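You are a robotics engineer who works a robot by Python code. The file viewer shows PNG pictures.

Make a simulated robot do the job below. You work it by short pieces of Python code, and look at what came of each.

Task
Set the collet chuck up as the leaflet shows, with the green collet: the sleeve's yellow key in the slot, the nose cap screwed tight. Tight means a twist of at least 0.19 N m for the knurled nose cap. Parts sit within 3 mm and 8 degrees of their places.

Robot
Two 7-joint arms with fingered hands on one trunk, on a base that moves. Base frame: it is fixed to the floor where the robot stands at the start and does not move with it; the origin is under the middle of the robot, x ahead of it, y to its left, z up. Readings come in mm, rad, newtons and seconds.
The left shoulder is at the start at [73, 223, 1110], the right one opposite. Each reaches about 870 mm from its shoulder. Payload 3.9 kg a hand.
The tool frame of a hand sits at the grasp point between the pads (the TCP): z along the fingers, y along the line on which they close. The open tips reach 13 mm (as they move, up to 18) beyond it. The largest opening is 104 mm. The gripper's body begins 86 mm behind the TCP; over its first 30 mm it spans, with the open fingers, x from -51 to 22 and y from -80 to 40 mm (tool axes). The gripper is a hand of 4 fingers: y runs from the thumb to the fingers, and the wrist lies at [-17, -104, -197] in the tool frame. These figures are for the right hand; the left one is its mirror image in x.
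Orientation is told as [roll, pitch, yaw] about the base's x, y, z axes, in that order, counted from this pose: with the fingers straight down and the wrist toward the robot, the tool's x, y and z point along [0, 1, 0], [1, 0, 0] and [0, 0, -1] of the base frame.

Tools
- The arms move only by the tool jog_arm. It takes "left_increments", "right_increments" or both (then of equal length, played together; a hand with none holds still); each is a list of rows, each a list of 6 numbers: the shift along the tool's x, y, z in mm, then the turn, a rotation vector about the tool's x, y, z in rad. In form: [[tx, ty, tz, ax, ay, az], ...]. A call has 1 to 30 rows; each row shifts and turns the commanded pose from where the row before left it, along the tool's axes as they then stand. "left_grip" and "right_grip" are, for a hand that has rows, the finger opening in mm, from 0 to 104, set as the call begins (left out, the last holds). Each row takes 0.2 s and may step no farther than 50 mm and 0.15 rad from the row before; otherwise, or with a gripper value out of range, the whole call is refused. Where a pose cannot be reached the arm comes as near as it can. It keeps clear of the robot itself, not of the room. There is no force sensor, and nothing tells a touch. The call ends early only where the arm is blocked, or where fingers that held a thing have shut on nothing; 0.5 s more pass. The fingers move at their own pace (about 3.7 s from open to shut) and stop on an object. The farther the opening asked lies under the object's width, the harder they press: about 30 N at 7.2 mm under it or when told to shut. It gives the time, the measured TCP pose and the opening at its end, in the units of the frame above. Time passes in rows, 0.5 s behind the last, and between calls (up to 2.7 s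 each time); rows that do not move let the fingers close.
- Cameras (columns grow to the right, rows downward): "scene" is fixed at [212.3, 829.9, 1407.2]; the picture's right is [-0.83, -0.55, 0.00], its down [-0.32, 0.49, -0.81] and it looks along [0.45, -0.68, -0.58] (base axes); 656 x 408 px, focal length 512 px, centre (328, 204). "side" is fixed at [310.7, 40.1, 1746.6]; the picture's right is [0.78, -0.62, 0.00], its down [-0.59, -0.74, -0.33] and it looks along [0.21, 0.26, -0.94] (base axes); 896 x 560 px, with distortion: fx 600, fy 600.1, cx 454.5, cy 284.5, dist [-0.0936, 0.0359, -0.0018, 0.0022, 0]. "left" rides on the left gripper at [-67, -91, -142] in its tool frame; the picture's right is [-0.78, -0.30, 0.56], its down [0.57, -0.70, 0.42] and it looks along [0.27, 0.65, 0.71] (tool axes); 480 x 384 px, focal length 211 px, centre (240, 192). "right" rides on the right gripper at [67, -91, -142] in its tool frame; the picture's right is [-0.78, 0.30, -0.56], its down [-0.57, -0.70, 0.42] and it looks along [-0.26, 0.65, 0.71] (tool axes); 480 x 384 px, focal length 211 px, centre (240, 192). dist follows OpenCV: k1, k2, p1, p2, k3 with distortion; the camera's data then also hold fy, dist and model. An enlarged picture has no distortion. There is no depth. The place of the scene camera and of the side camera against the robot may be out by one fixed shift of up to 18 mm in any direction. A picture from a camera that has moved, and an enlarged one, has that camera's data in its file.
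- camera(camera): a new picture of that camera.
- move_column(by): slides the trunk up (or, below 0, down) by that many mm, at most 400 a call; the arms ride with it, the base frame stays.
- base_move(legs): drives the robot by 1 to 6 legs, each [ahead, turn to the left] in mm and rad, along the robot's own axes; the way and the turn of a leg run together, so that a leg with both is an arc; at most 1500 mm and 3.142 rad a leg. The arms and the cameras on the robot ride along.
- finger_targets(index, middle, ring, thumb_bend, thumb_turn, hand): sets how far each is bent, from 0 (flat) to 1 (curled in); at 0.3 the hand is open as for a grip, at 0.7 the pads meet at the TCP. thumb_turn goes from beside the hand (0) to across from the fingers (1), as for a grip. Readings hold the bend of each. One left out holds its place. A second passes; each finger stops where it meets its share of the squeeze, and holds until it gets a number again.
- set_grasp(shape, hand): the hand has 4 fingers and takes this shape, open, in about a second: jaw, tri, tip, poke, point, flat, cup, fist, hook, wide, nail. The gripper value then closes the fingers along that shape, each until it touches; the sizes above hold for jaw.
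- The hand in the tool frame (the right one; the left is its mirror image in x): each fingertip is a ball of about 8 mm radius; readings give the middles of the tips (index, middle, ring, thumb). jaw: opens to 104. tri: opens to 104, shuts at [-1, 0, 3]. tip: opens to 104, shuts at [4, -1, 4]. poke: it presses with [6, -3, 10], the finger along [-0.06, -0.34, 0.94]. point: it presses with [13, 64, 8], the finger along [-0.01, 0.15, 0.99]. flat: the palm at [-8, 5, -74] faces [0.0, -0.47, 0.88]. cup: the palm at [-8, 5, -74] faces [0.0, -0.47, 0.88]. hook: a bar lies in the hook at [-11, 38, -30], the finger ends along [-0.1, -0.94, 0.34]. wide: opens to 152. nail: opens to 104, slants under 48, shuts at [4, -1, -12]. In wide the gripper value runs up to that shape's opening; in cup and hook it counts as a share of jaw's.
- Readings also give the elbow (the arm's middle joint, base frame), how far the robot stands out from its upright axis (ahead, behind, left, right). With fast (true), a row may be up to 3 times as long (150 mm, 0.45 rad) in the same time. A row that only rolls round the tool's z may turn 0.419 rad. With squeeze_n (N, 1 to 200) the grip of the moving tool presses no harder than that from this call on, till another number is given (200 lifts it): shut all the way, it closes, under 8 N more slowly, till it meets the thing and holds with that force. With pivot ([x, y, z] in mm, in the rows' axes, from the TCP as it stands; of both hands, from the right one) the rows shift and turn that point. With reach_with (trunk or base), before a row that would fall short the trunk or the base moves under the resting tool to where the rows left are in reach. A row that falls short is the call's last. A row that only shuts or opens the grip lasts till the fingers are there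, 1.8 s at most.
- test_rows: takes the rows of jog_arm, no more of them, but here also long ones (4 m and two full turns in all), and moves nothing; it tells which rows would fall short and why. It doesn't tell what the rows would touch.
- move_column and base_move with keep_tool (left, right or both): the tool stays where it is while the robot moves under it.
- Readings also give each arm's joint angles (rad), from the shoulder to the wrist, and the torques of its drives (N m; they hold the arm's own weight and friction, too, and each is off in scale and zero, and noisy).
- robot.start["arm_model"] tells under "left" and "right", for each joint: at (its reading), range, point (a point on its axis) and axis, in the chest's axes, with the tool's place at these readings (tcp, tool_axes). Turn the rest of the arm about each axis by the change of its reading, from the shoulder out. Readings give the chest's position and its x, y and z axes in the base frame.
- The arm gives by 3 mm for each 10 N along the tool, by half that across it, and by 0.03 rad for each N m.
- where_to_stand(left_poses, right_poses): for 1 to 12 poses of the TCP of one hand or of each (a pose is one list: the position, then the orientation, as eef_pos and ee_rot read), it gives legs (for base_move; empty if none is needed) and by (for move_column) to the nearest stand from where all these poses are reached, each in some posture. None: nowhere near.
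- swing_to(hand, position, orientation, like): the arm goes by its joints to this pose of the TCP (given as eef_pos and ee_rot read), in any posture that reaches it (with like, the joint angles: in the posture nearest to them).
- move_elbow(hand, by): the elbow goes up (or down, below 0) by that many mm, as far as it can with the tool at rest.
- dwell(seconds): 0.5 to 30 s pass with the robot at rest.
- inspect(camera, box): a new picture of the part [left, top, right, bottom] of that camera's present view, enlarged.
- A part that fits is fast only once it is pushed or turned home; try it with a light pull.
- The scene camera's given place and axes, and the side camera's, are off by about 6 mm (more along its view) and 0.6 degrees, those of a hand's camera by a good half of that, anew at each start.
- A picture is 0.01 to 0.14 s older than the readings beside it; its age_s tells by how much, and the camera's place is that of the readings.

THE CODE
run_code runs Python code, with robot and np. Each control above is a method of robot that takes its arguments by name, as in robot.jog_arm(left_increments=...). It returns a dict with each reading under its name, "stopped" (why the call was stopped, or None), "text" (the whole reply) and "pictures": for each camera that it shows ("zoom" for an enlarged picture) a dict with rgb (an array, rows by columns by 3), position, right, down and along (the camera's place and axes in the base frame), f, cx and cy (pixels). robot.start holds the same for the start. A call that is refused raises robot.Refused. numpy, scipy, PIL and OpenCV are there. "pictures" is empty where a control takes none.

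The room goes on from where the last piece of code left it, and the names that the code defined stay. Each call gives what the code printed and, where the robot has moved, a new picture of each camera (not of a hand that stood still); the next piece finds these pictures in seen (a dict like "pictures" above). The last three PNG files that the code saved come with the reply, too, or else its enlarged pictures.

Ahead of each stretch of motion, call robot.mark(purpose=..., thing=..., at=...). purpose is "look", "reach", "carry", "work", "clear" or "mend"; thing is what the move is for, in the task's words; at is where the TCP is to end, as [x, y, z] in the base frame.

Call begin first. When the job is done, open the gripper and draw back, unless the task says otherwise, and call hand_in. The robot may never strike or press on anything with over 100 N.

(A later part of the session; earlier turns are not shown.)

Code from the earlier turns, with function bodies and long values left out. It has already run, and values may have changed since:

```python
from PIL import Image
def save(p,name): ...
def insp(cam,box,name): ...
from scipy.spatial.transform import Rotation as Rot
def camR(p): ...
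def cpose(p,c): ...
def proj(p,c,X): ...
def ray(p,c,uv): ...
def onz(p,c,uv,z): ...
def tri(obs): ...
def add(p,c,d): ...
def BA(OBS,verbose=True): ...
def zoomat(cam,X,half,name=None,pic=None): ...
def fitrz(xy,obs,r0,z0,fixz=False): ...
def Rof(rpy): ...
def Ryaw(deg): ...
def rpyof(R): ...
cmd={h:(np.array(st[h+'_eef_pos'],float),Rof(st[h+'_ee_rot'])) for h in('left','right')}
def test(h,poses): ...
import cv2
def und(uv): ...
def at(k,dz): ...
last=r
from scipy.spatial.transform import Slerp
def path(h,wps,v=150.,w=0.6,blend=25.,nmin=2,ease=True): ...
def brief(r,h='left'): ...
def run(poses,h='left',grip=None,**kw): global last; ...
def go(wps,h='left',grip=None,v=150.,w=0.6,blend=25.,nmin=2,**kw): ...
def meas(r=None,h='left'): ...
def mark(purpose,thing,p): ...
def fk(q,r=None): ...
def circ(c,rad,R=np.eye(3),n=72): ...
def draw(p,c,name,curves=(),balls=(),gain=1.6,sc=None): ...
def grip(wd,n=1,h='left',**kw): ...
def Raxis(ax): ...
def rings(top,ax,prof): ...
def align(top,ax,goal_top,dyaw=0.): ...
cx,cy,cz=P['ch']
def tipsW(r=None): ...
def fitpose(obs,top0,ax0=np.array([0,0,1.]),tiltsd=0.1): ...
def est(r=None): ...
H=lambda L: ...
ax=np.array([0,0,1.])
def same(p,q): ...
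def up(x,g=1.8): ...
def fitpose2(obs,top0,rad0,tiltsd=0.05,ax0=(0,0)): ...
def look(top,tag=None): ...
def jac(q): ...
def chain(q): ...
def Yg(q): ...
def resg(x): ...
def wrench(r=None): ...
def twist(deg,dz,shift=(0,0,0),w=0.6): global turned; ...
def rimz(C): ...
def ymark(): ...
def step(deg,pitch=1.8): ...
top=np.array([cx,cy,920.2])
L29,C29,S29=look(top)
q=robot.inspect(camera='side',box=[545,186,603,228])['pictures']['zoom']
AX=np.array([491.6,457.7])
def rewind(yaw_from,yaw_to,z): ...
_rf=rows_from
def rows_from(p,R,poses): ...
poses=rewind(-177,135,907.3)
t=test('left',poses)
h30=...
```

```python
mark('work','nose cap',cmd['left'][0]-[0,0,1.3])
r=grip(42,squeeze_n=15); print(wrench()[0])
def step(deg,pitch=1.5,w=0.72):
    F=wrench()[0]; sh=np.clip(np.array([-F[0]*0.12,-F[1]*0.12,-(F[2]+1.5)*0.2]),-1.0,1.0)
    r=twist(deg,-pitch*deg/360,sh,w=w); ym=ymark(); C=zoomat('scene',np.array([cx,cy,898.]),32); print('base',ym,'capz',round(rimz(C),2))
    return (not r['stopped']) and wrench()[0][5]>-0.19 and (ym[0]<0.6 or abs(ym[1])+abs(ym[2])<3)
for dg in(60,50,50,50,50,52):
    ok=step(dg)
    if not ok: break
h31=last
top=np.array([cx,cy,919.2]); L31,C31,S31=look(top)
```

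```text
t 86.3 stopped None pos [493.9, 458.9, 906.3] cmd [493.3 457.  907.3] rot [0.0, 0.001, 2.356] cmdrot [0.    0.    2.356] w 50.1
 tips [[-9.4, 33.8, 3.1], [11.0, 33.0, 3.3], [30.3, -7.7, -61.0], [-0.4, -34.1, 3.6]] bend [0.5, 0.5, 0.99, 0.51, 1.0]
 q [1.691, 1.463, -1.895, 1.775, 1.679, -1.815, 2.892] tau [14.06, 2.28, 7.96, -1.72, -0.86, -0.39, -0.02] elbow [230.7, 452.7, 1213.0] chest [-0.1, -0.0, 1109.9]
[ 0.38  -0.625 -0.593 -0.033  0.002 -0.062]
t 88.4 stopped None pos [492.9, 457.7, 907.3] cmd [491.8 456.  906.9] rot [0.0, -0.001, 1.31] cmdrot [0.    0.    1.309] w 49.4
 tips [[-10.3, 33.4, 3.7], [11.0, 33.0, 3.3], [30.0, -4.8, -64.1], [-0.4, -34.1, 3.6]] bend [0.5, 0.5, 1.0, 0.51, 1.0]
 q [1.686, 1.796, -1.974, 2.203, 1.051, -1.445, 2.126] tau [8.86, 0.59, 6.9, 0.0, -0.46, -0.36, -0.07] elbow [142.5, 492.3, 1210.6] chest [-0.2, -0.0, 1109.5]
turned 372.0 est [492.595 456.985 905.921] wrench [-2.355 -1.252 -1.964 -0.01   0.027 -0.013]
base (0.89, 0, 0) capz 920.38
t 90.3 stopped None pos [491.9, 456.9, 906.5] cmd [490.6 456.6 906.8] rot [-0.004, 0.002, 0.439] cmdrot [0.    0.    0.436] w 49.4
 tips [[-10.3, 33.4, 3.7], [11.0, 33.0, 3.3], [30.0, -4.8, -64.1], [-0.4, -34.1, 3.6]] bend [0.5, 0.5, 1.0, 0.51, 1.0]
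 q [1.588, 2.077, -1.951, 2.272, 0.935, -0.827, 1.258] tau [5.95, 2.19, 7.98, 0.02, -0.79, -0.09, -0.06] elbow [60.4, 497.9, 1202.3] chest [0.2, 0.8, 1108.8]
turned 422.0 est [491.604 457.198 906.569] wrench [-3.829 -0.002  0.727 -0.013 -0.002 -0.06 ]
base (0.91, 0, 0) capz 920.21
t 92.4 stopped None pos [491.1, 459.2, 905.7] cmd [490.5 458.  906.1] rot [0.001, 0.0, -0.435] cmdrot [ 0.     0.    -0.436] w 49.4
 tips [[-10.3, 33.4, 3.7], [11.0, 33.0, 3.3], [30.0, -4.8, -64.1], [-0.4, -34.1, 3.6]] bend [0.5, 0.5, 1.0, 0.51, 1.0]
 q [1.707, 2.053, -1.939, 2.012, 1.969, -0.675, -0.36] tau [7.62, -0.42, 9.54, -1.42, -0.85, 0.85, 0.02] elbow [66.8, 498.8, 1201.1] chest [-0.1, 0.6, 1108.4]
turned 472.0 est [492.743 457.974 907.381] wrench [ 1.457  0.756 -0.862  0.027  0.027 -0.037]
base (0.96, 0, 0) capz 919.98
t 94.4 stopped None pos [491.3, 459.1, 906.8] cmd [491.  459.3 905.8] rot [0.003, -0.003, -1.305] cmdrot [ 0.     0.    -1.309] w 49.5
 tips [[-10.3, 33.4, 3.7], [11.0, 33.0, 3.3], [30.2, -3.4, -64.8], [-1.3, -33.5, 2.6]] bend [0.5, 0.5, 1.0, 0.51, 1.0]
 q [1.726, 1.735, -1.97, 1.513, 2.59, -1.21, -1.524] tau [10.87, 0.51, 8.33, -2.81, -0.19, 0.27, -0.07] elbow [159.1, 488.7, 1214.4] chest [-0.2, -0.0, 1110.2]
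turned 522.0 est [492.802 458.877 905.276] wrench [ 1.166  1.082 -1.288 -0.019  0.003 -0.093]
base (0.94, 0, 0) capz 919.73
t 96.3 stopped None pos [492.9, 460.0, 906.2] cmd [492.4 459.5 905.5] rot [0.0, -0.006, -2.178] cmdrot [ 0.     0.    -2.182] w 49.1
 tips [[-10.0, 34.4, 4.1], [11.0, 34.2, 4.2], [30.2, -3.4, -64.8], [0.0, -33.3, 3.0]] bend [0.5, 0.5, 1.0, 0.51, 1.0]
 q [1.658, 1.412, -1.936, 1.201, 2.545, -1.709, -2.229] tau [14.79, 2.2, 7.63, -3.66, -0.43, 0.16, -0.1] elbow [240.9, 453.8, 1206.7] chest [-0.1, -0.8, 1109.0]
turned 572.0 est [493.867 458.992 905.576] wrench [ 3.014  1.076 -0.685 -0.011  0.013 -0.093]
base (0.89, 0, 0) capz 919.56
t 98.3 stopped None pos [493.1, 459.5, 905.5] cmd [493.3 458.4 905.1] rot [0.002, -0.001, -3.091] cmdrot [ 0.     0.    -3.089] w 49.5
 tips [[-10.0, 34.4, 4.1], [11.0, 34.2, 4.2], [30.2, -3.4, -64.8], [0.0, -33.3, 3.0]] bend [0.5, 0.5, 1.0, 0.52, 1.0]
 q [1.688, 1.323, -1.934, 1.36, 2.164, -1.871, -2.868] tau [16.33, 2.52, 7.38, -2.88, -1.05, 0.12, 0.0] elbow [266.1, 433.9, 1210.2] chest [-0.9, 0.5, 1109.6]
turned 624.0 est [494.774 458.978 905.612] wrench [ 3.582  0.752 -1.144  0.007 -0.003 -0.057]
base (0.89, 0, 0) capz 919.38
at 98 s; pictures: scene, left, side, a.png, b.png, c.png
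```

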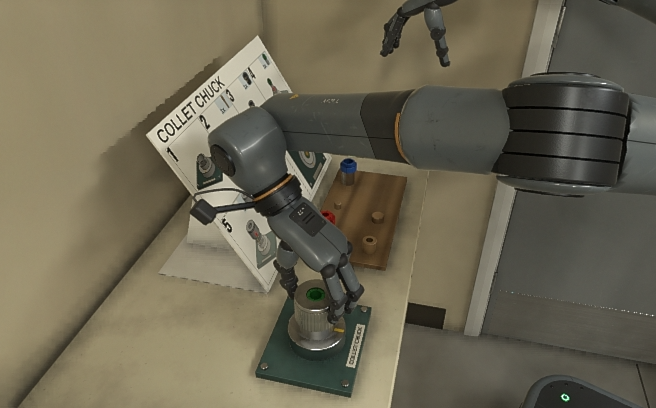

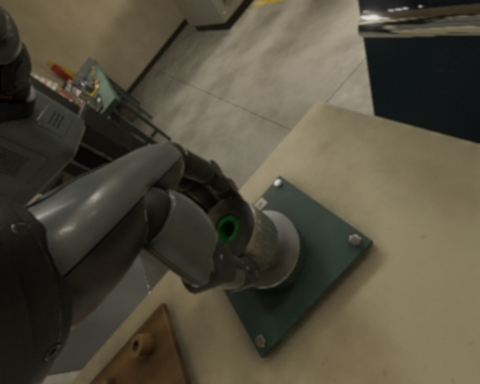

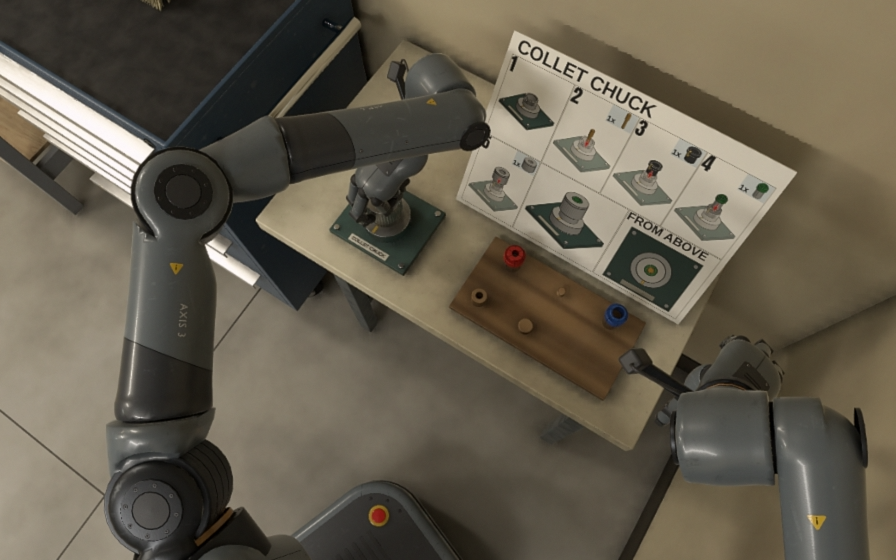

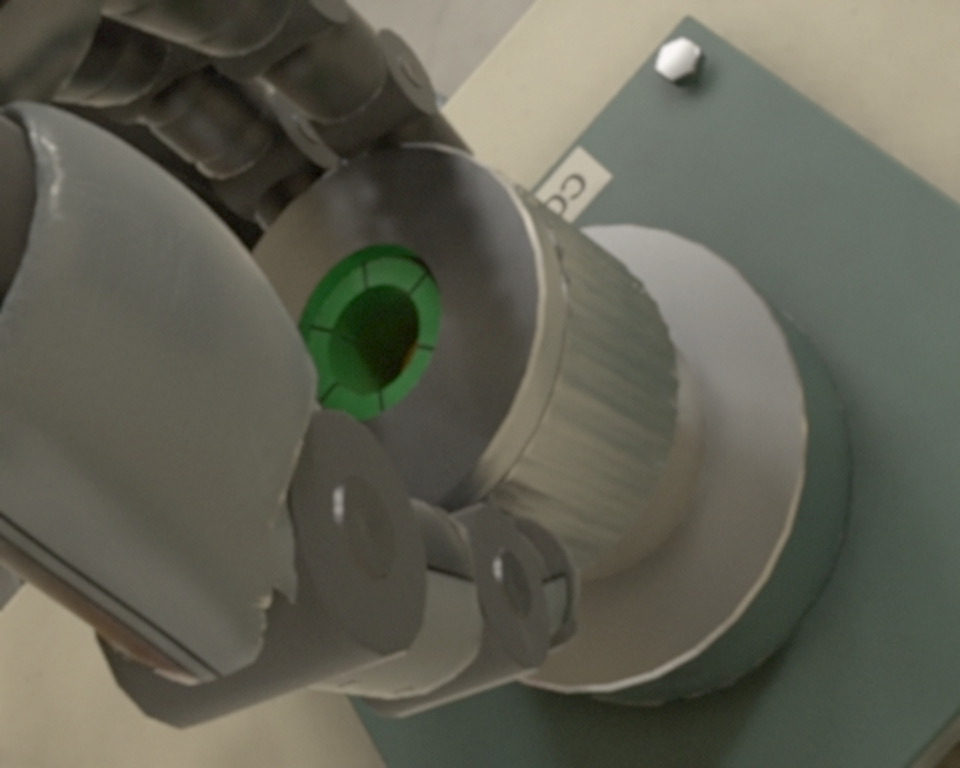

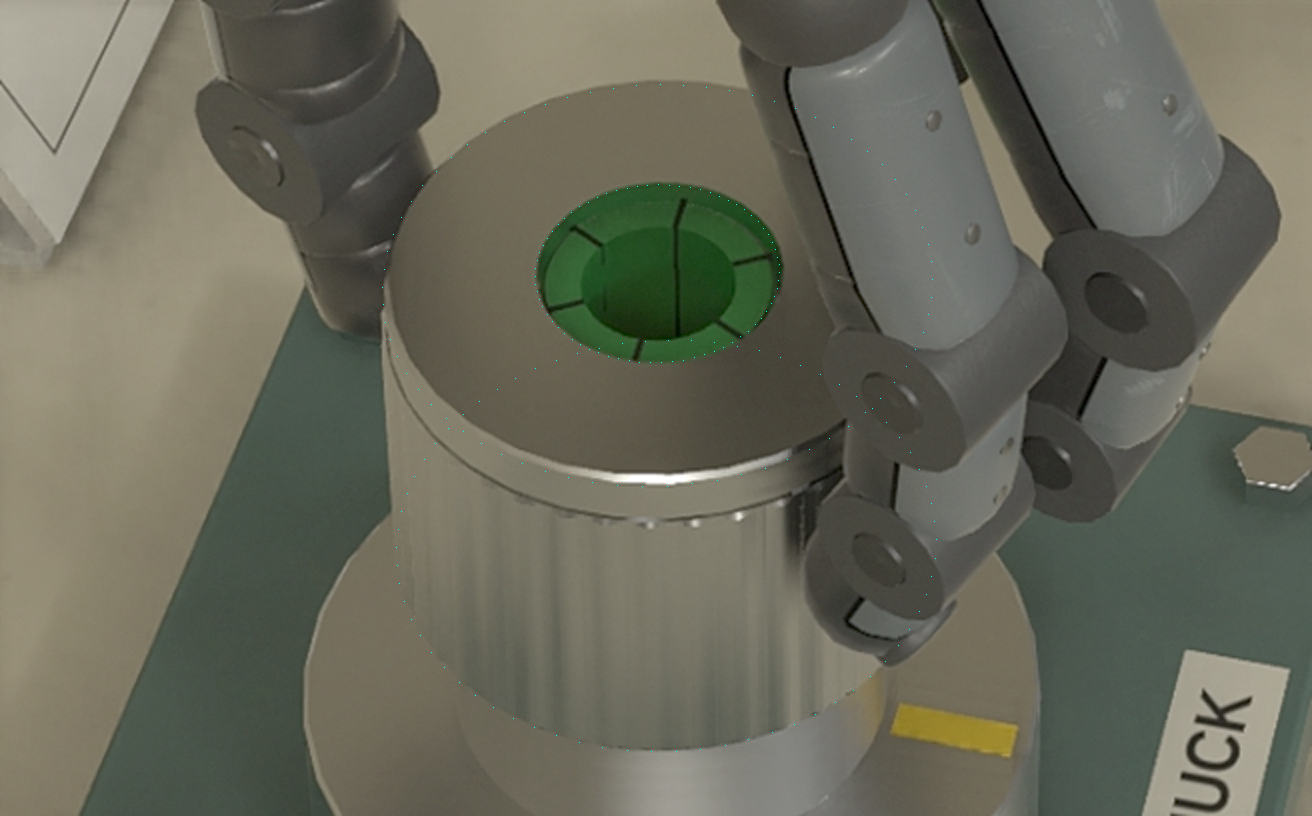

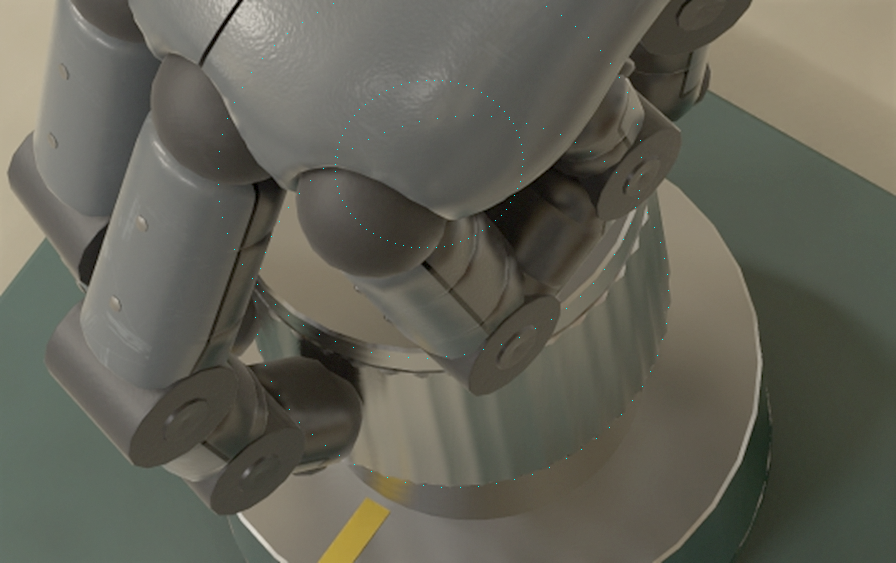

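```python
poses=rewind(-177,135,906.0); t=test('left',poses); print(len(poses),t.split('\n')[0])
if t.startswith('every'):
    mark('reach','nose cap',poses[-1][0])
    r=run(poses,grip=72); h32=last; print(est()[0],wrench()[0])
    if not r['stopped'] and np.linalg.norm(est()[0]-est(h30)[0])<3:
        mark('work','nose cap',cmd['left'][0]-[0,0,1.3])
        r=grip(42,squeeze_n=15); print(wrench()[0])
        for dg in(60,55,55,50,46,46):
            ok=step(dg)
            if not ok: break
h33=last
top=np.array([cx,cy,918.0]); L33,C33,S33=look(top)
```

```text
29 every row is in reach
t 105.3 stopped None pos [494.0, 458.3, 906.6] cmd [493.3 457.  906. ] rot [-0.003, 0.006, 2.363] cmdrot [0.    0.    2.356] w 74.2
 tips [[-11.6, 44.1, 4.7], [11.2, 43.9, 3.8], [30.4, -6.0, -55.0], [0.8, -44.6, 3.1]] bend [0.42, 0.42, 0.95, 0.41, 0.99]
 q [1.71, 1.461, -1.92, 1.775, 1.688, -1.805, 2.899] tau [13.17, 1.66, 7.77, -1.78, -0.9, -0.65, 0.06] elbow [228.8, 453.4, 1215.2] chest [1.1, -0.6, 1109.3]
[493.67  457.781 905.989] [-0.335 -0.112 -0.769  0.025  0.016 -0.013]
t 106.6 stopped None pos [493.5, 458.7, 906.2] cmd [493.3 457.  906. ] rot [-0.004, 0.003, 2.359] cmdrot [0.    0.    2.356] w 49.5
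 tips [[-10.0, 33.3, 4.2], [10.9, 32.2, 4.4], [29.9, -7.7, -58.3], [-0.2, -33.8, 3.3]] bend [0.5, 0.51, 0.98, 0.51, 1.0]
 q [1.71, 1.461, -1.92, 1.775, 1.684, -1.805, 2.896] tau [14.32, 2.33, 7.91, -1.7, -1.03, -0.36, 0.08] elbow [228.8, 453.4, 1215.2] chest [0.7, -0.5, 1109.3]
[ 0.876 -0.271 -0.426 -0.011 -0.012  0.003]
t 108.8 stopped None pos [492.5, 457.3, 905.6] cmd [491.7 455.9 905.5] rot [-0.001, 0.001, 1.314] cmdrot [0.    0.    1.309] w 49.6
 tips [[-10.0, 33.3, 4.2], [10.9, 32.2, 4.4], [30.9, -4.1, -64.2], [-0.2, -33.8, 3.3]] bend [0.5, 0.51, 1.0, 0.52, 1.0]
 q [1.658, 1.796, -1.943, 2.201, 1.054, -1.449, 2.124] tau [8.81, 0.83, 7.66, 0.13, -0.76, -0.26, -0.07] elbow [141.6, 495.1, 1208.5] chest [1.0, -0.1, 1109.3]
turned 684.0 est [492.662 457.371 905.843] wrench [-1.632 -1.276 -1.26   0.009  0.012 -0.074]
base (0.89, 0, 0) capz 919.12
t 110.8 stopped None pos [491.3, 458.2, 905.0] cmd [490.3 456.6 905.3] rot [0.0, -0.002, 0.354] cmdrot [0.    0.    0.349] w 49.0
 tips [[-10.0, 33.3, 4.2], [10.9, 32.2, 4.4], [30.9, -4.1, -64.2], [1.5, -34.5, 3.3]] bend [0.5, 0.51, 1.0, 0.52, 1.0]
 q [1.696, 2.091, -2.058, 2.258, 0.96, -0.784, 1.136] tau [6.42, -0.09, 7.82, 0.79, -0.68, 0.62, 0.02] elbow [51.7, 496.4, 1199.3] chest [0.9, -0.5, 1109.2]
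turned 739.0 est [492.265 456.754 905.089] wrench [-0.402 -1.481 -1.852 -0.03  -0.012 -0.108]
base (0.91, 0, 0) capz 918.9
t 112.6 stopped None pos [493.6, 458.6, 905.1] cmd [489.9 458.5 905.1] rot [0.001, -0.004, -0.606] cmdrot [ 0.     0.    -0.611] w 49.0
 tips [[-10.0, 33.3, 4.2], [10.9, 32.2, 4.4], [30.9, -4.1, -64.2], [0.2, -34.4, 3.7]] bend [0.5, 0.51, 1.0, 0.52, 1.0]
 q [1.773, 2.011, -1.993, 1.918, 2.162, -0.756, -0.661] tau [7.78, -0.25, 8.44, -2.16, -0.73, 0.32, 0.04] elbow [81.2, 495.2, 1204.1] chest [1.3, -0.9, 1109.2]
turned 794.0 est [491.292 458.473 904.928] wrench [-1.008  2.009 -0.836  0.001  0.02   0.027]
base (0.95, 0, 0) capz 918.65
t 114.6 stopped None pos [492.1, 459.3, 905.8] cmd [491.  459.5 904.8] rot [0.001, -0.005, -1.485] cmdrot [ 0.     0.    -1.484] w 49.0
 tips [[-10.0, 33.3, 4.2], [10.9, 32.2, 4.4], [30.9, -4.1, -64.2], [0.2, -34.4, 3.7]] bend [0.5, 0.51, 1.0, 0.52, 1.0]
 q [1.744, 1.651, -2.012, 1.415, 2.637, -1.33, -1.696] tau [11.54, 1.34, 8.11, -3.83, -0.59, 0.28, -0.09] elbow [179.5, 477.1, 1217.0] chest [0.1, -0.1, 1108.6]
turned 844.0 est [492.821 459.275 905.688] wrench [ 1.444  3.033 -0.612 -0.016  0.002 -0.078]
base (0.92, 0, 0) capz 918.43
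t 116.3 stopped None pos [492.7, 459.1, 904.8] cmd [492.3 459.2 904.4] rot [0.001, -0.006, -2.282] cmdrot [ 0.     0.    -2.286] w 49.0
 tips [[-10.0, 33.3, 4.2], [10.9, 32.2, 4.4], [30.9, -4.1, -64.2], [0.2, -34.4, 3.7]] bend [0.5, 0.51, 1.0, 0.52, 1.0]
 q [1.672, 1.384, -1.963, 1.194, 2.525, -1.738, -2.314] tau [15.37, 2.84, 6.85, -4.2, -0.8, -0.17, 0.09] elbow [252.7, 447.5, 1206.4] chest [0.3, -0.3, 1110.1]
turned 890.0 est [493.178 459.314 904.246] wrench [1.967 2.446 0.647 0.006 0.02  0.034]
base (0.89, 0, 0) capz 918.26
t 118.2 stopped None pos [493.1, 458.8, 905.4] cmd [493.1 458.  903.8] rot [0.002, -0.004, -3.084] cmdrot [ 0.     0.    -3.089] w 49.0
 tips [[-10.0, 33.3, 4.2], [10.9, 32.2, 4.4], [30.9, -4.1, -64.2], [0.9, -33.6, 3.5]] bend [0.5, 0.51, 1.0, 0.52, 1.0]
 q [1.679, 1.323, -1.929, 1.358, 2.166, -1.871, -2.862] tau [15.18, 2.67, 7.37, -3.32, -1.07, 0.02, 0.01] elbow [267.4, 436.4, 1208.9] chest [-0.3, 0.8, 1110.0]
turned 936.0 est [493.495 459.173 903.14 ] wrench [ 3.011  1.376 -1.887 -0.015  0.009 -0.046]
base (0.88, 0, 0) capz 918.04
at 118 s; pictures: scene, side, a.png, b.png, c.png
```

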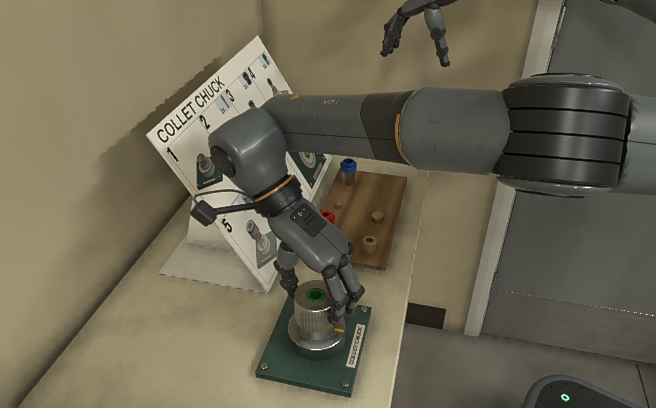

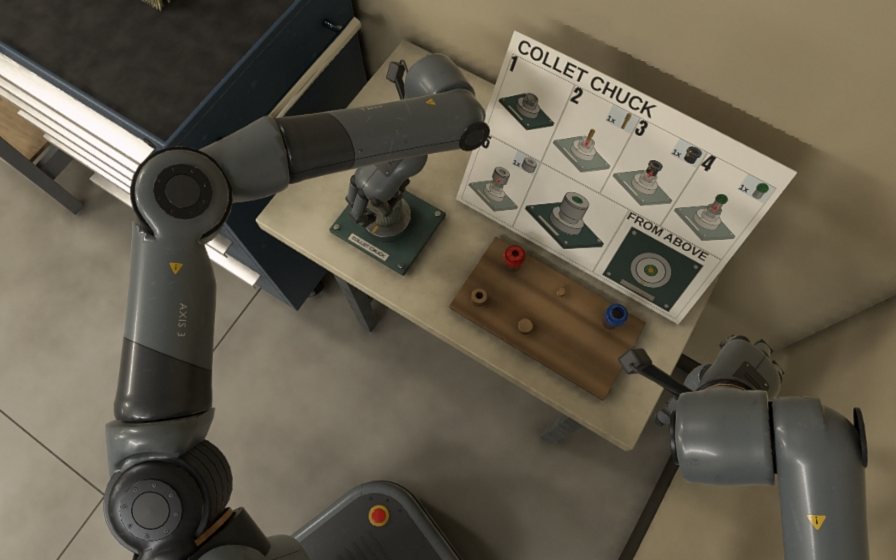

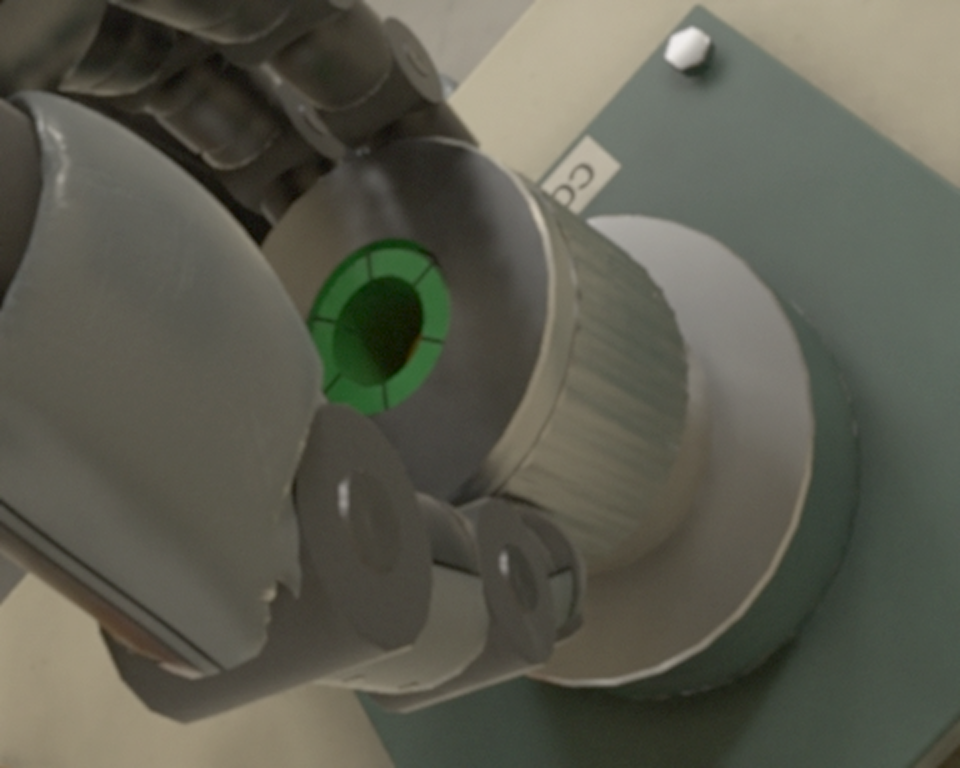

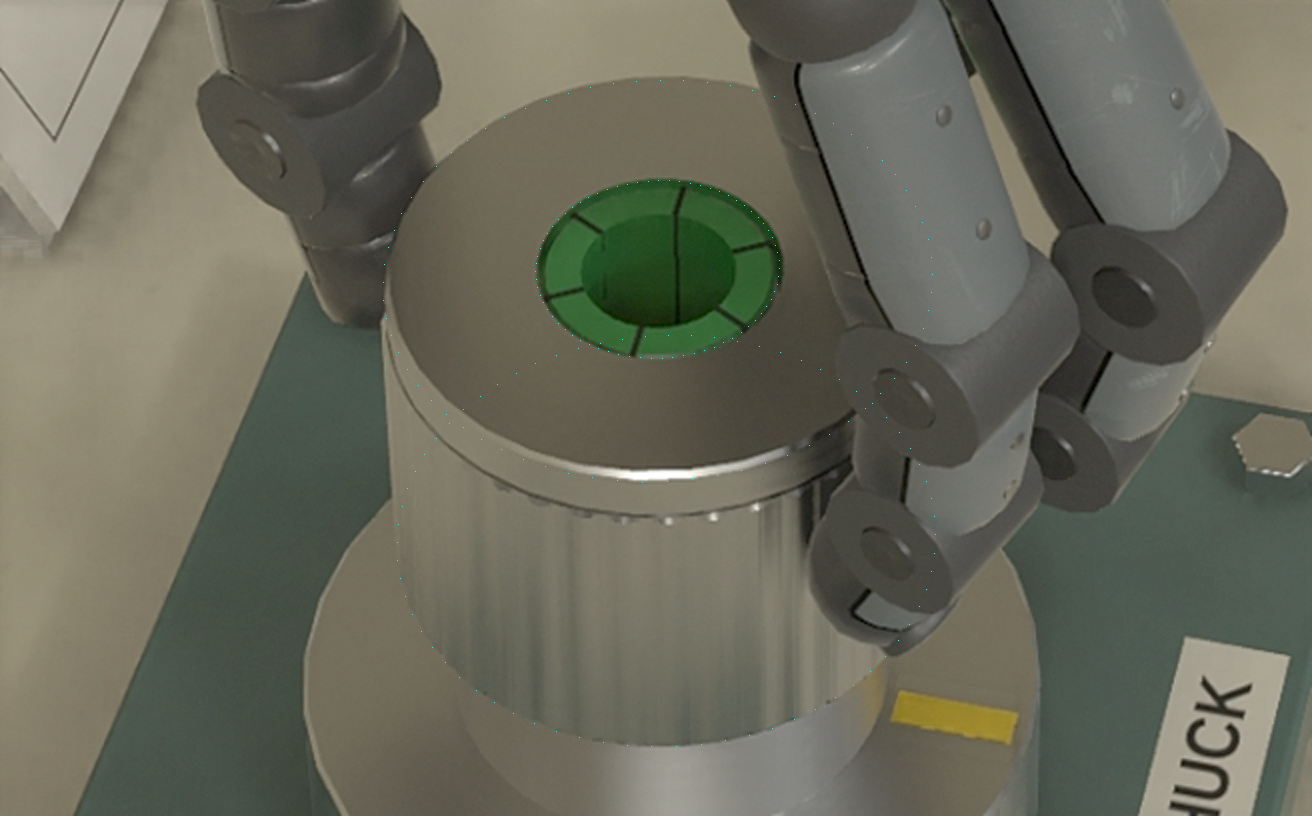

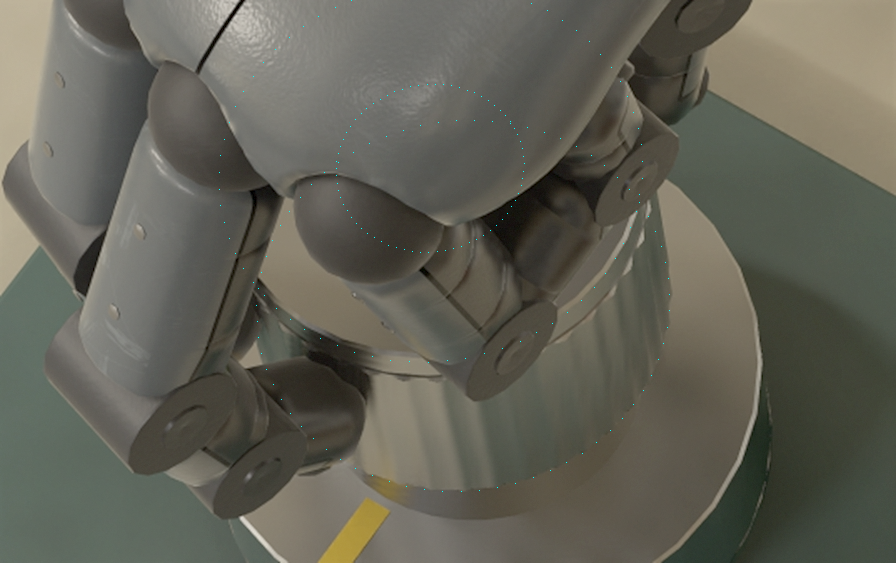

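```python
poses=rewind(-177,75,904.8); t=test('left',poses); print(len(poses),t.split('\n')[0])
if t.startswith('every'):
    mark('reach','nose cap',poses[-1][0])
    r=run(poses,grip=72); h34=last; print(est()[0],wrench()[0])
    if not r['stopped'] and np.linalg.norm(est()[0]-cmd['left'][0])<3.2:
        mark('work','nose cap',cmd['left'][0]-[0,0,0.7])
        r=grip(42,squeeze_n=15); print(wrench()[0])
        for dg in[28]*9:
            ok=step(dg,w=0.55)
            if not ok: break
h35=last
top=np.array([cx,cy,917.4]); L35,C35,S35=look(top)
```

```text
24 every row is in reach
t 124.7 stopped None pos [493.2, 458.5, 904.1] cmd [491.8 455.9 904.8] rot [-0.002, 0.003, 1.31] cmdrot [0.    0.    1.309] w 73.7
 tips [[-10.8, 44.1, 4.0], [10.4, 44.0, 3.6], [29.6, -6.9, -54.1], [1.0, -44.8, 3.2]] bend [0.42, 0.42, 0.95, 0.41, 0.99]
 q [1.737, 1.789, -2.033, 2.196, 1.054, -1.433, 2.128] tau [9.23, 0.45, 8.11, -1.09, -1.27, -0.16, 0.1] elbow [144.1, 495.3, 1211.2] chest [-0.7, 0.1, 1109.7]
[493.575 457.168 904.279] [ 1.252  0.798 -1.58   0.01   0.007 -0.008]
t 126.0 stopped None pos [493.2, 458.5, 903.7] cmd [491.8 455.9 904.8] rot [-0.002, 0.004, 1.31] cmdrot [0.    0.    1.309] w 49.8
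 tips [[-10.4, 33.1, 4.1], [11.3, 32.0, 3.8], [30.4, -6.6, -60.5], [0.0, -33.6, 2.9]] bend [0.51, 0.51, 0.99, 0.51, 1.0]
 q [1.737, 1.789, -2.033, 2.196, 1.054, -1.433, 2.128] tau [10.04, 0.79, 8.08, -1.18, -1.25, -0.43, 0.04] elbow [144.1, 495.3, 1211.2] chest [-0.6, 0.3, 1109.7]
[-0.238  0.73   0.195 -0.006  0.015 -0.024]
t 128.1 stopped None pos [492.8, 458.7, 904.1] cmd [491.  455.9 904.3] rot [-0.003, 0.004, 0.824] cmdrot [0.   0.   0.82] w 48.9
 tips [[-10.4, 33.1, 4.1], [11.3, 32.0, 3.8], [30.1, -5.4, -65.6], [0.0, -33.6, 2.9]] bend [0.51, 0.51, 1.0, 0.51, 1.0]
 q [1.677, 1.97, -2.025, 2.271, 0.885, -1.114, 1.682] tau [9.37, 2.6, 9.64, -1.59, -1.65, -0.44, 0.03] elbow [88.5, 498.1, 1203.8] chest [-0.4, 0.2, 1109.6]
turned 964.0 est [492.686 457.399 903.876] wrench [-1.485  2.076  4.455 -0.042 -0.001 -0.025]
base (0.89, 0, 0) capz 917.98
t 129.7 stopped None pos [492.7, 458.7, 903.0] cmd [490.4 456.1 903.2] rot [0.004, 0.0, 0.334] cmdrot [0.    0.    0.332] w 48.8
 tips [[-10.4, 33.1, 4.1], [11.3, 32.0, 3.8], [29.7, -4.1, -65.2], [0.0, -33.6, 2.9]] bend [0.51, 0.51, 1.0, 0.51, 1.0]
 q [1.63, 2.086, -1.998, 2.253, 0.976, -0.763, 1.117] tau [5.84, 2.29, 8.26, -1.66, -1.06, 0.03, -0.1] elbow [56.2, 496.0, 1198.5] chest [-0.6, -0.1, 1109.7]
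turned 992.0 est [492.426 457.925 903.46 ] wrench [-0.267  2.846 -0.957 -0.049 -0.013 -0.125]
base (0.91, 0, 0) capz 917.81
t 131.1 stopped None pos [492.7, 457.8, 904.1] cmd [490.1 456.6 903. ] rot [0.002, -0.003, -0.152] cmdrot [ 0.     0.    -0.157] w 48.8
 tips [[-10.4, 33.1, 4.1], [11.3, 32.0, 3.8], [29.7, -4.1, -65.2], [0.0, -33.6, 2.9]] bend [0.51, 0.5, 1.0, 0.52, 1.0]
 q [1.733, 2.11, -2.03, 2.149, 1.515, -0.602, 0.23] tau [7.43, 0.76, 9.27, -1.75, -0.91, 0.23, -0.04] elbow [51.4, 496.4, 1198.8] chest [0.4, -1.0, 1110.0]
turned 1020.0 est [491.385 457.529 903.439] wrench [-3.782  1.982  3.051 -0.022  0.019 -0.056]
base (0.94, 0, 0) capz 917.73
t 132.6 stopped None pos [491.7, 457.4, 903.1] cmd [490.5 457.2 902. ] rot [0.004, -0.006, -0.643] cmdrot [ 0.     0.    -0.646] w 48.8
 tips [[-10.4, 33.1, 4.1], [11.3, 32.0, 3.8], [29.7, -4.1, -65.2], [0.0, -33.6, 2.9]] bend [0.51, 0.51, 1.0, 0.52, 1.0]
 q [1.815, 1.998, -2.039, 1.897, 2.196, -0.768, -0.723] tau [8.17, -0.69, 9.0, -2.82, -0.82, 0.47, -0.08] elbow [80.7, 497.3, 1204.6] chest [0.5, -0.4, 1109.5]
turned 1048.0 est [491.756 457.59  902.472] wrench [-0.44   2.902  0.007 -0.017  0.016 -0.082]
base (0.95, 0, 0) capz 917.6
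t 134.1 stopped None pos [491.4, 458.9, 903.4] cmd [491.  457.7 901.6] rot [0.004, 0.0, -1.124] cmdrot [ 0.     0.    -1.134] w 49.3
 tips [[-10.4, 33.1, 4.1], [11.3, 32.0, 3.8], [29.7, -4.1, -65.2], [-0.9, -34.0, 2.9]] bend [0.5, 0.51, 1.0, 0.52, 0.99]
 q [1.77, 1.806, -2.011, 1.611, 2.536, -1.079, -1.351] tau [10.27, 0.11, 8.35, -3.07, -0.65, -0.03, -0.22] elbow [137.6, 491.3, 1216.0] chest [0.6, -0.3, 1109.5]
turned 1076.0 est [492.276 458.532 902.439] wrench [-0.449  2.822  0.067 -0.005  0.019 -0.308]
base (0.94, 0, 0) capz 913.2
at 134 s; pictures: scene, left, side, a.png, b.png, c.png
```

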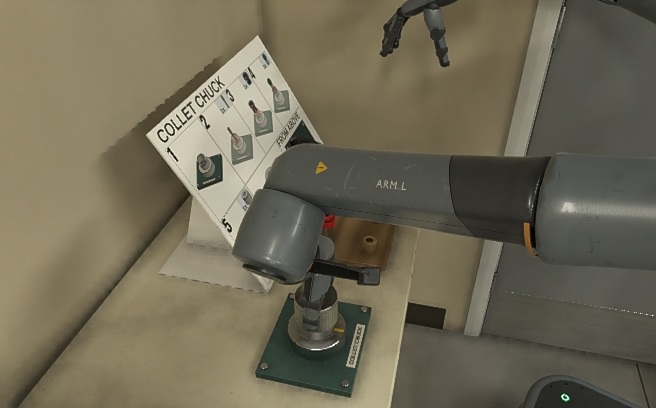

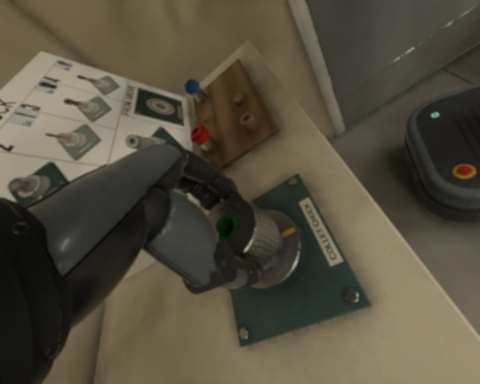

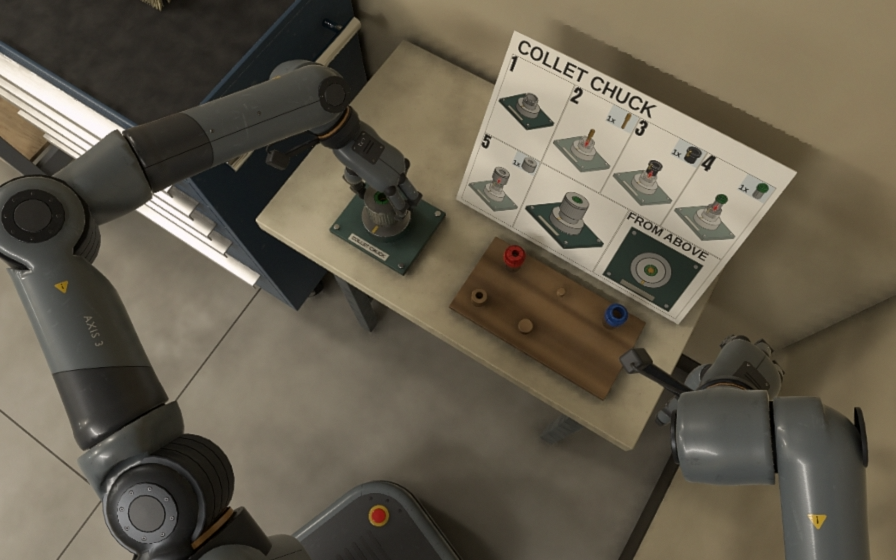

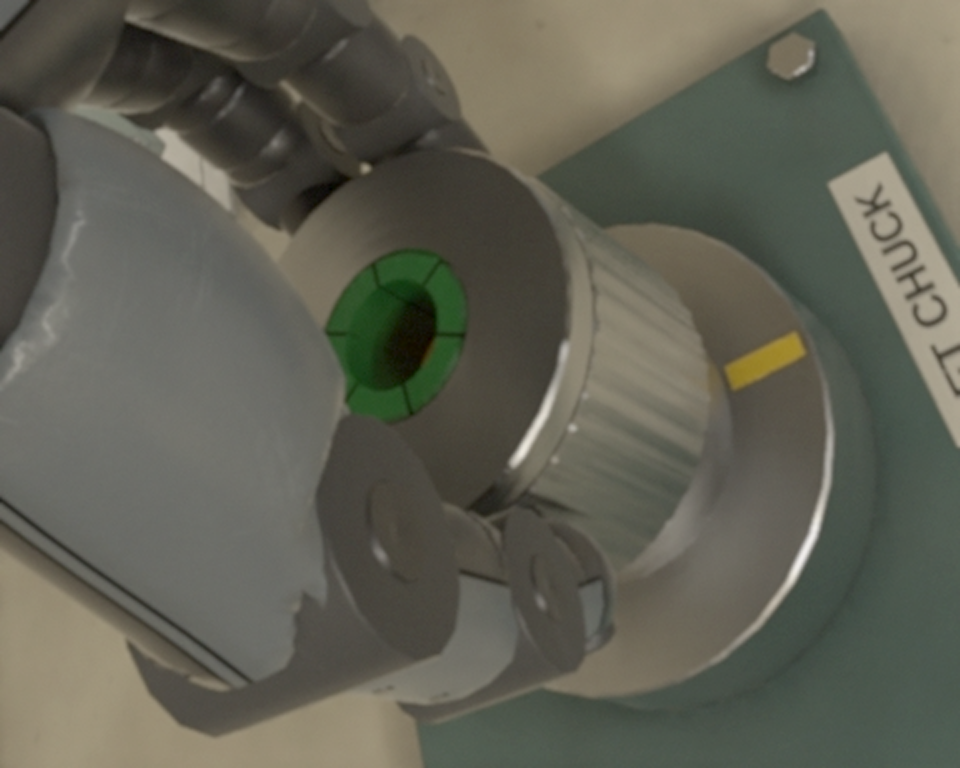

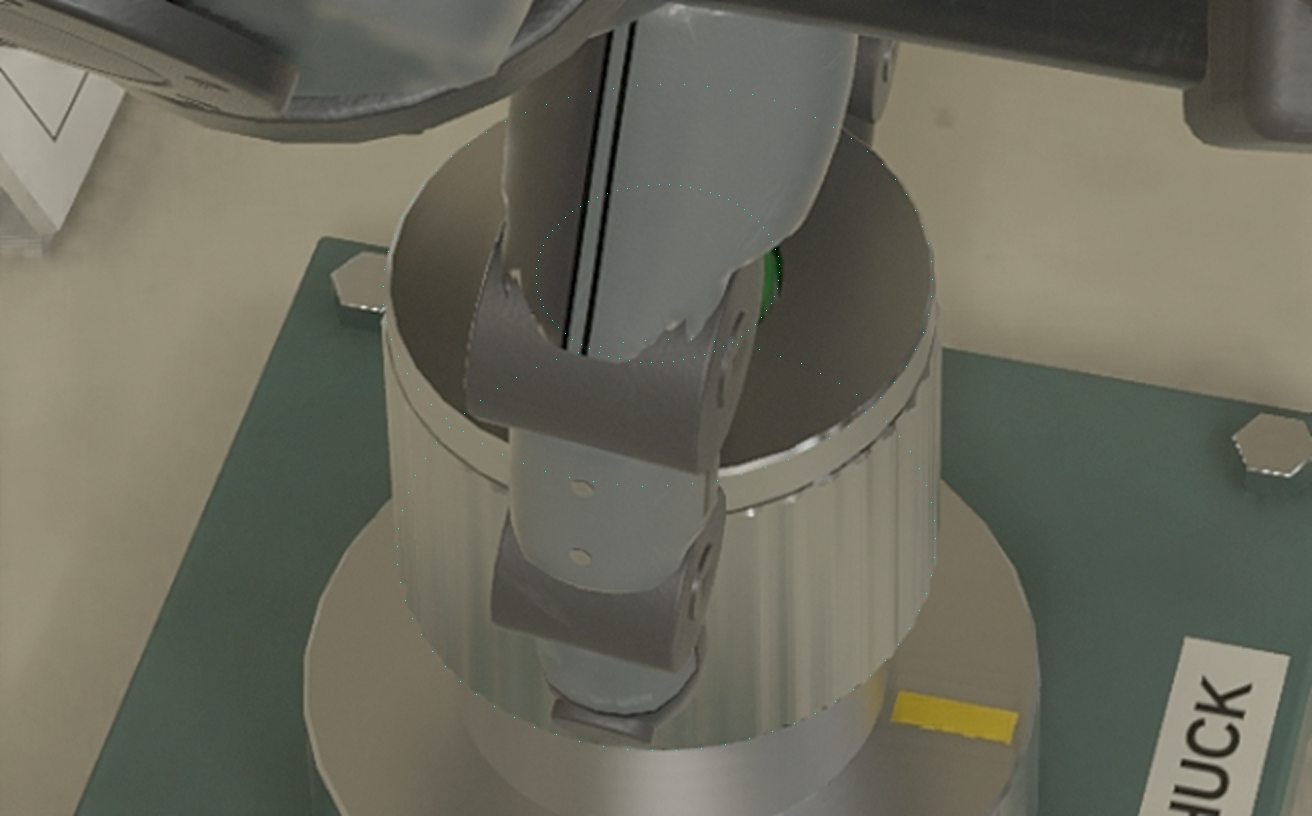

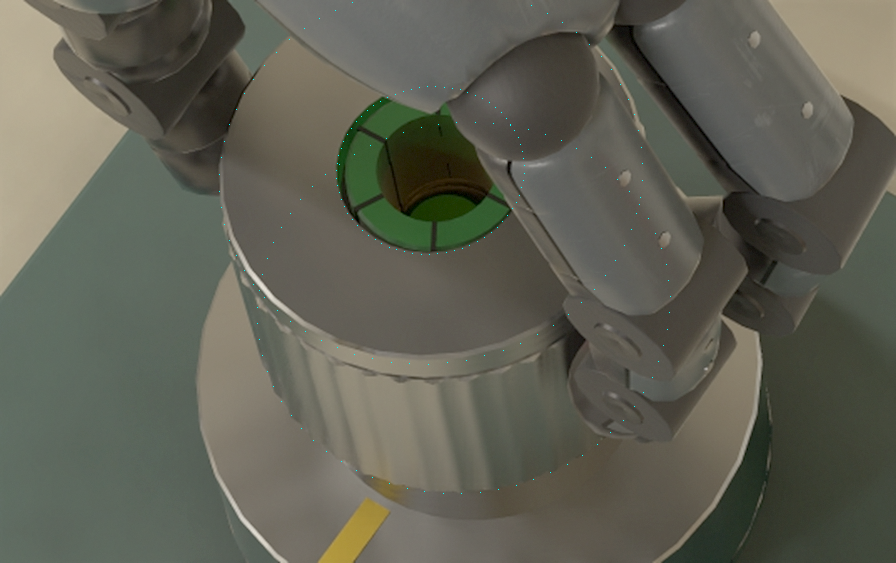

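```python
def knurl(S,ztop):
    an=np.radians(np.arange(-175,-85,0.1)); g=S['rgb'].astype(np.float32).mean(2); rows=[]
    for dz in np.arange(3,40,0.25):
        uv=proj(S,'S',np.c_[cx+28.6*np.cos(an),cy+28.6*np.sin(an),np.full(len(an),ztop-dz)]).astype(np.float32)
        rows.append(cv2.remap(g,uv[None,:,0],uv[None,:,1],cv2.INTER_CUBIC)[0])
    return np.array(rows)
r=twist(8,-0.05,(0,-0.3,0),w=0.22); h36=last; print(ymark())
L36,C36,S36=look(top)
K=np.vstack([knurl(S35,917.4),knurl(S36,917.4)]); Image.fromarray(np.clip((K-K.min())/(np.percentile(K,99)-K.min())*255,0,255).astype(np.uint8)).save('a.png')
```

```text
t 135.4 stopped None pos [493.9, 458.9, 902.4] cmd [491.2 457.6 901.5] rot [0.004, -0.004, -1.259] cmdrot [ 0.     0.    -1.274] w 48.8
 tips [[-10.1, 34.6, 4.0], [11.7, 31.2, 3.3], [29.7, -4.1, -65.2], [0.0, -33.3, 3.2]] bend [0.5, 0.51, 1.0, 0.51, 1.0]
 q [1.737, 1.745, -1.986, 1.531, 2.585, -1.175, -1.489] tau [9.7, 0.36, 7.68, -1.7, -0.09, -0.72, -0.16] elbow [153.3, 485.3, 1214.2] chest [0.1, 1.0, 1109.4]
turned 1084.0 est [493.817 458.305 902.907] wrench [-2.5    0.077 -1.289 -0.021  0.001 -0.366]
(0.94, 0, 0)
at 135 s; pictures: scene, left, side, b.png, c.png, a.png
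```

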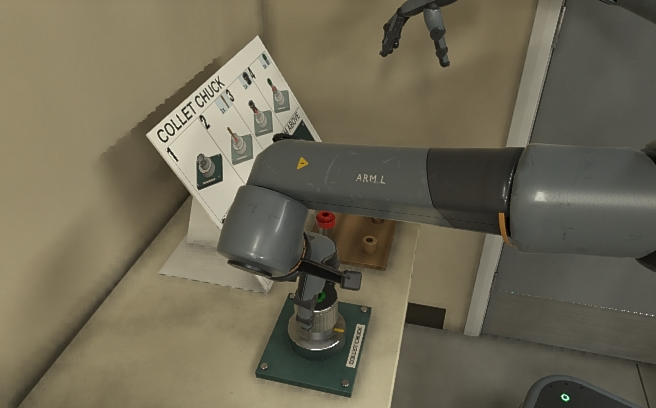

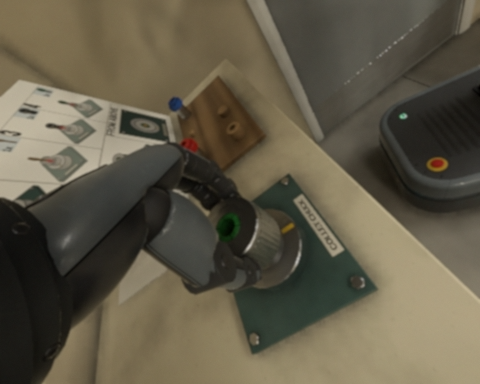

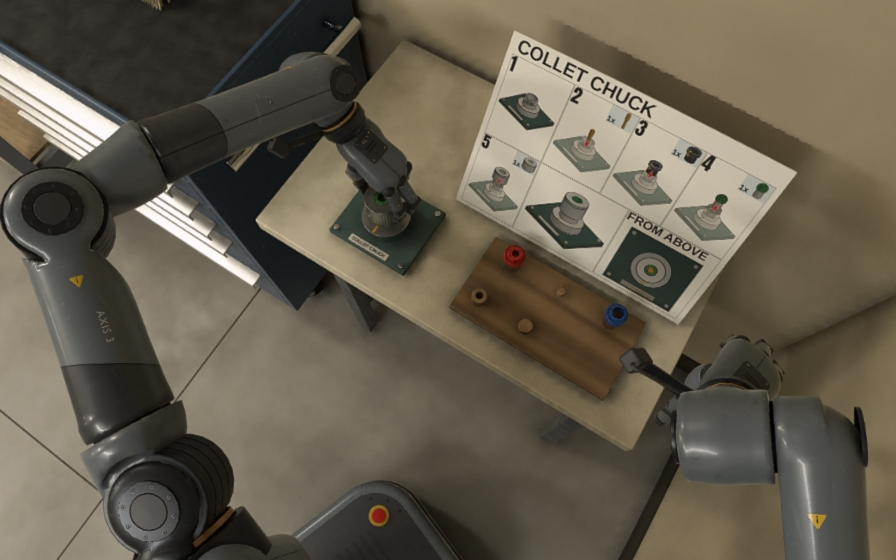

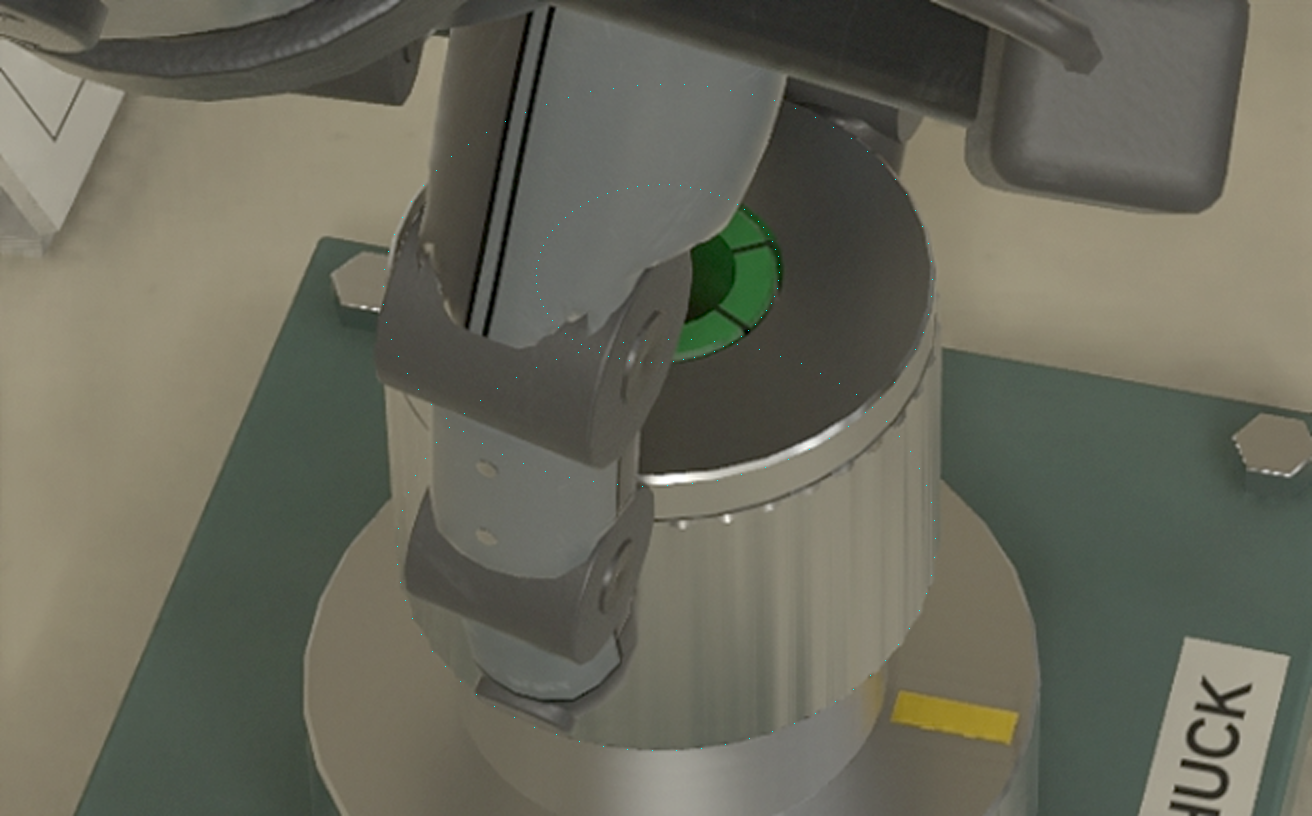

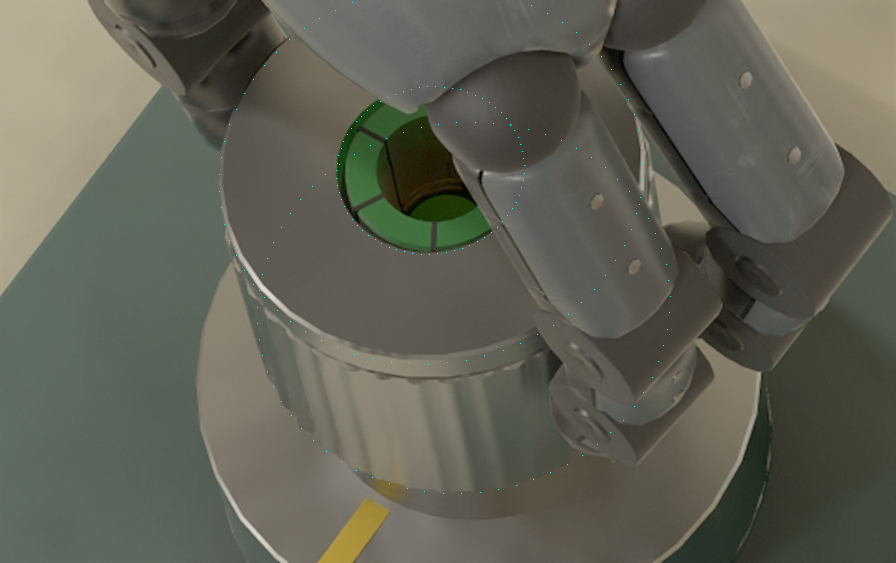

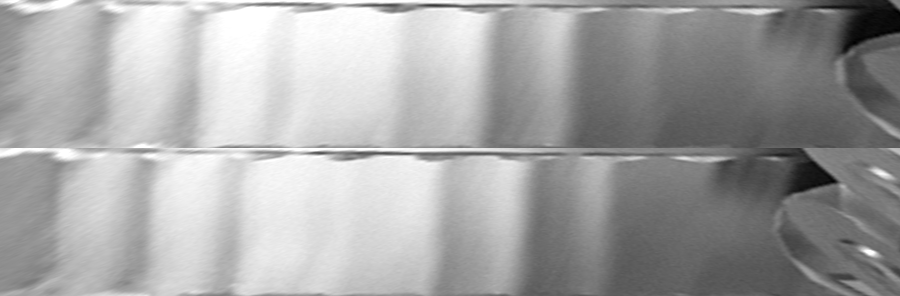

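```python
r=twist(5,0,(0.2,0,0),w=0.2); h37=last; print(ymark())
S37=zoomat('side',top-ax*35,24)
K=np.vstack([knurl(S36,917.4),knurl(S37,917.4)]); Image.fromarray(np.clip((K-K.min())/(np.percentile(K,99)-K.min())*255,0,255).astype(np.uint8)).save('a.png')
```

```text
t 136.4 stopped None pos [493.6, 458.6, 902.5] cmd [491.5 457.7 901.5] rot [0.003, 0.0, -1.345] cmdrot [ 0.     0.    -1.361] w 48.8
 tips [[-10.1, 34.6, 4.0], [11.7, 31.2, 3.3], [29.7, -4.1, -65.2], [0.0, -33.3, 3.2]] bend [0.5, 0.51, 1.0, 0.51, 1.0]
 q [1.785, 1.703, -2.053, 1.487, 2.616, -1.227, -1.578] tau [10.7, -0.27, 7.56, -1.6, 0.0, -0.99, -0.07] elbow [166.7, 482.1, 1218.0] chest [0.4, 0.9, 1109.2]
turned 1089.0 est [492.549 458.639 902.43 ] wrench [-3.358 -0.412 -0.065 -0.     0.016 -0.34 ]
(0.94, 0, 0)
at 136 s; pictures: scene, left, side, a.png
```

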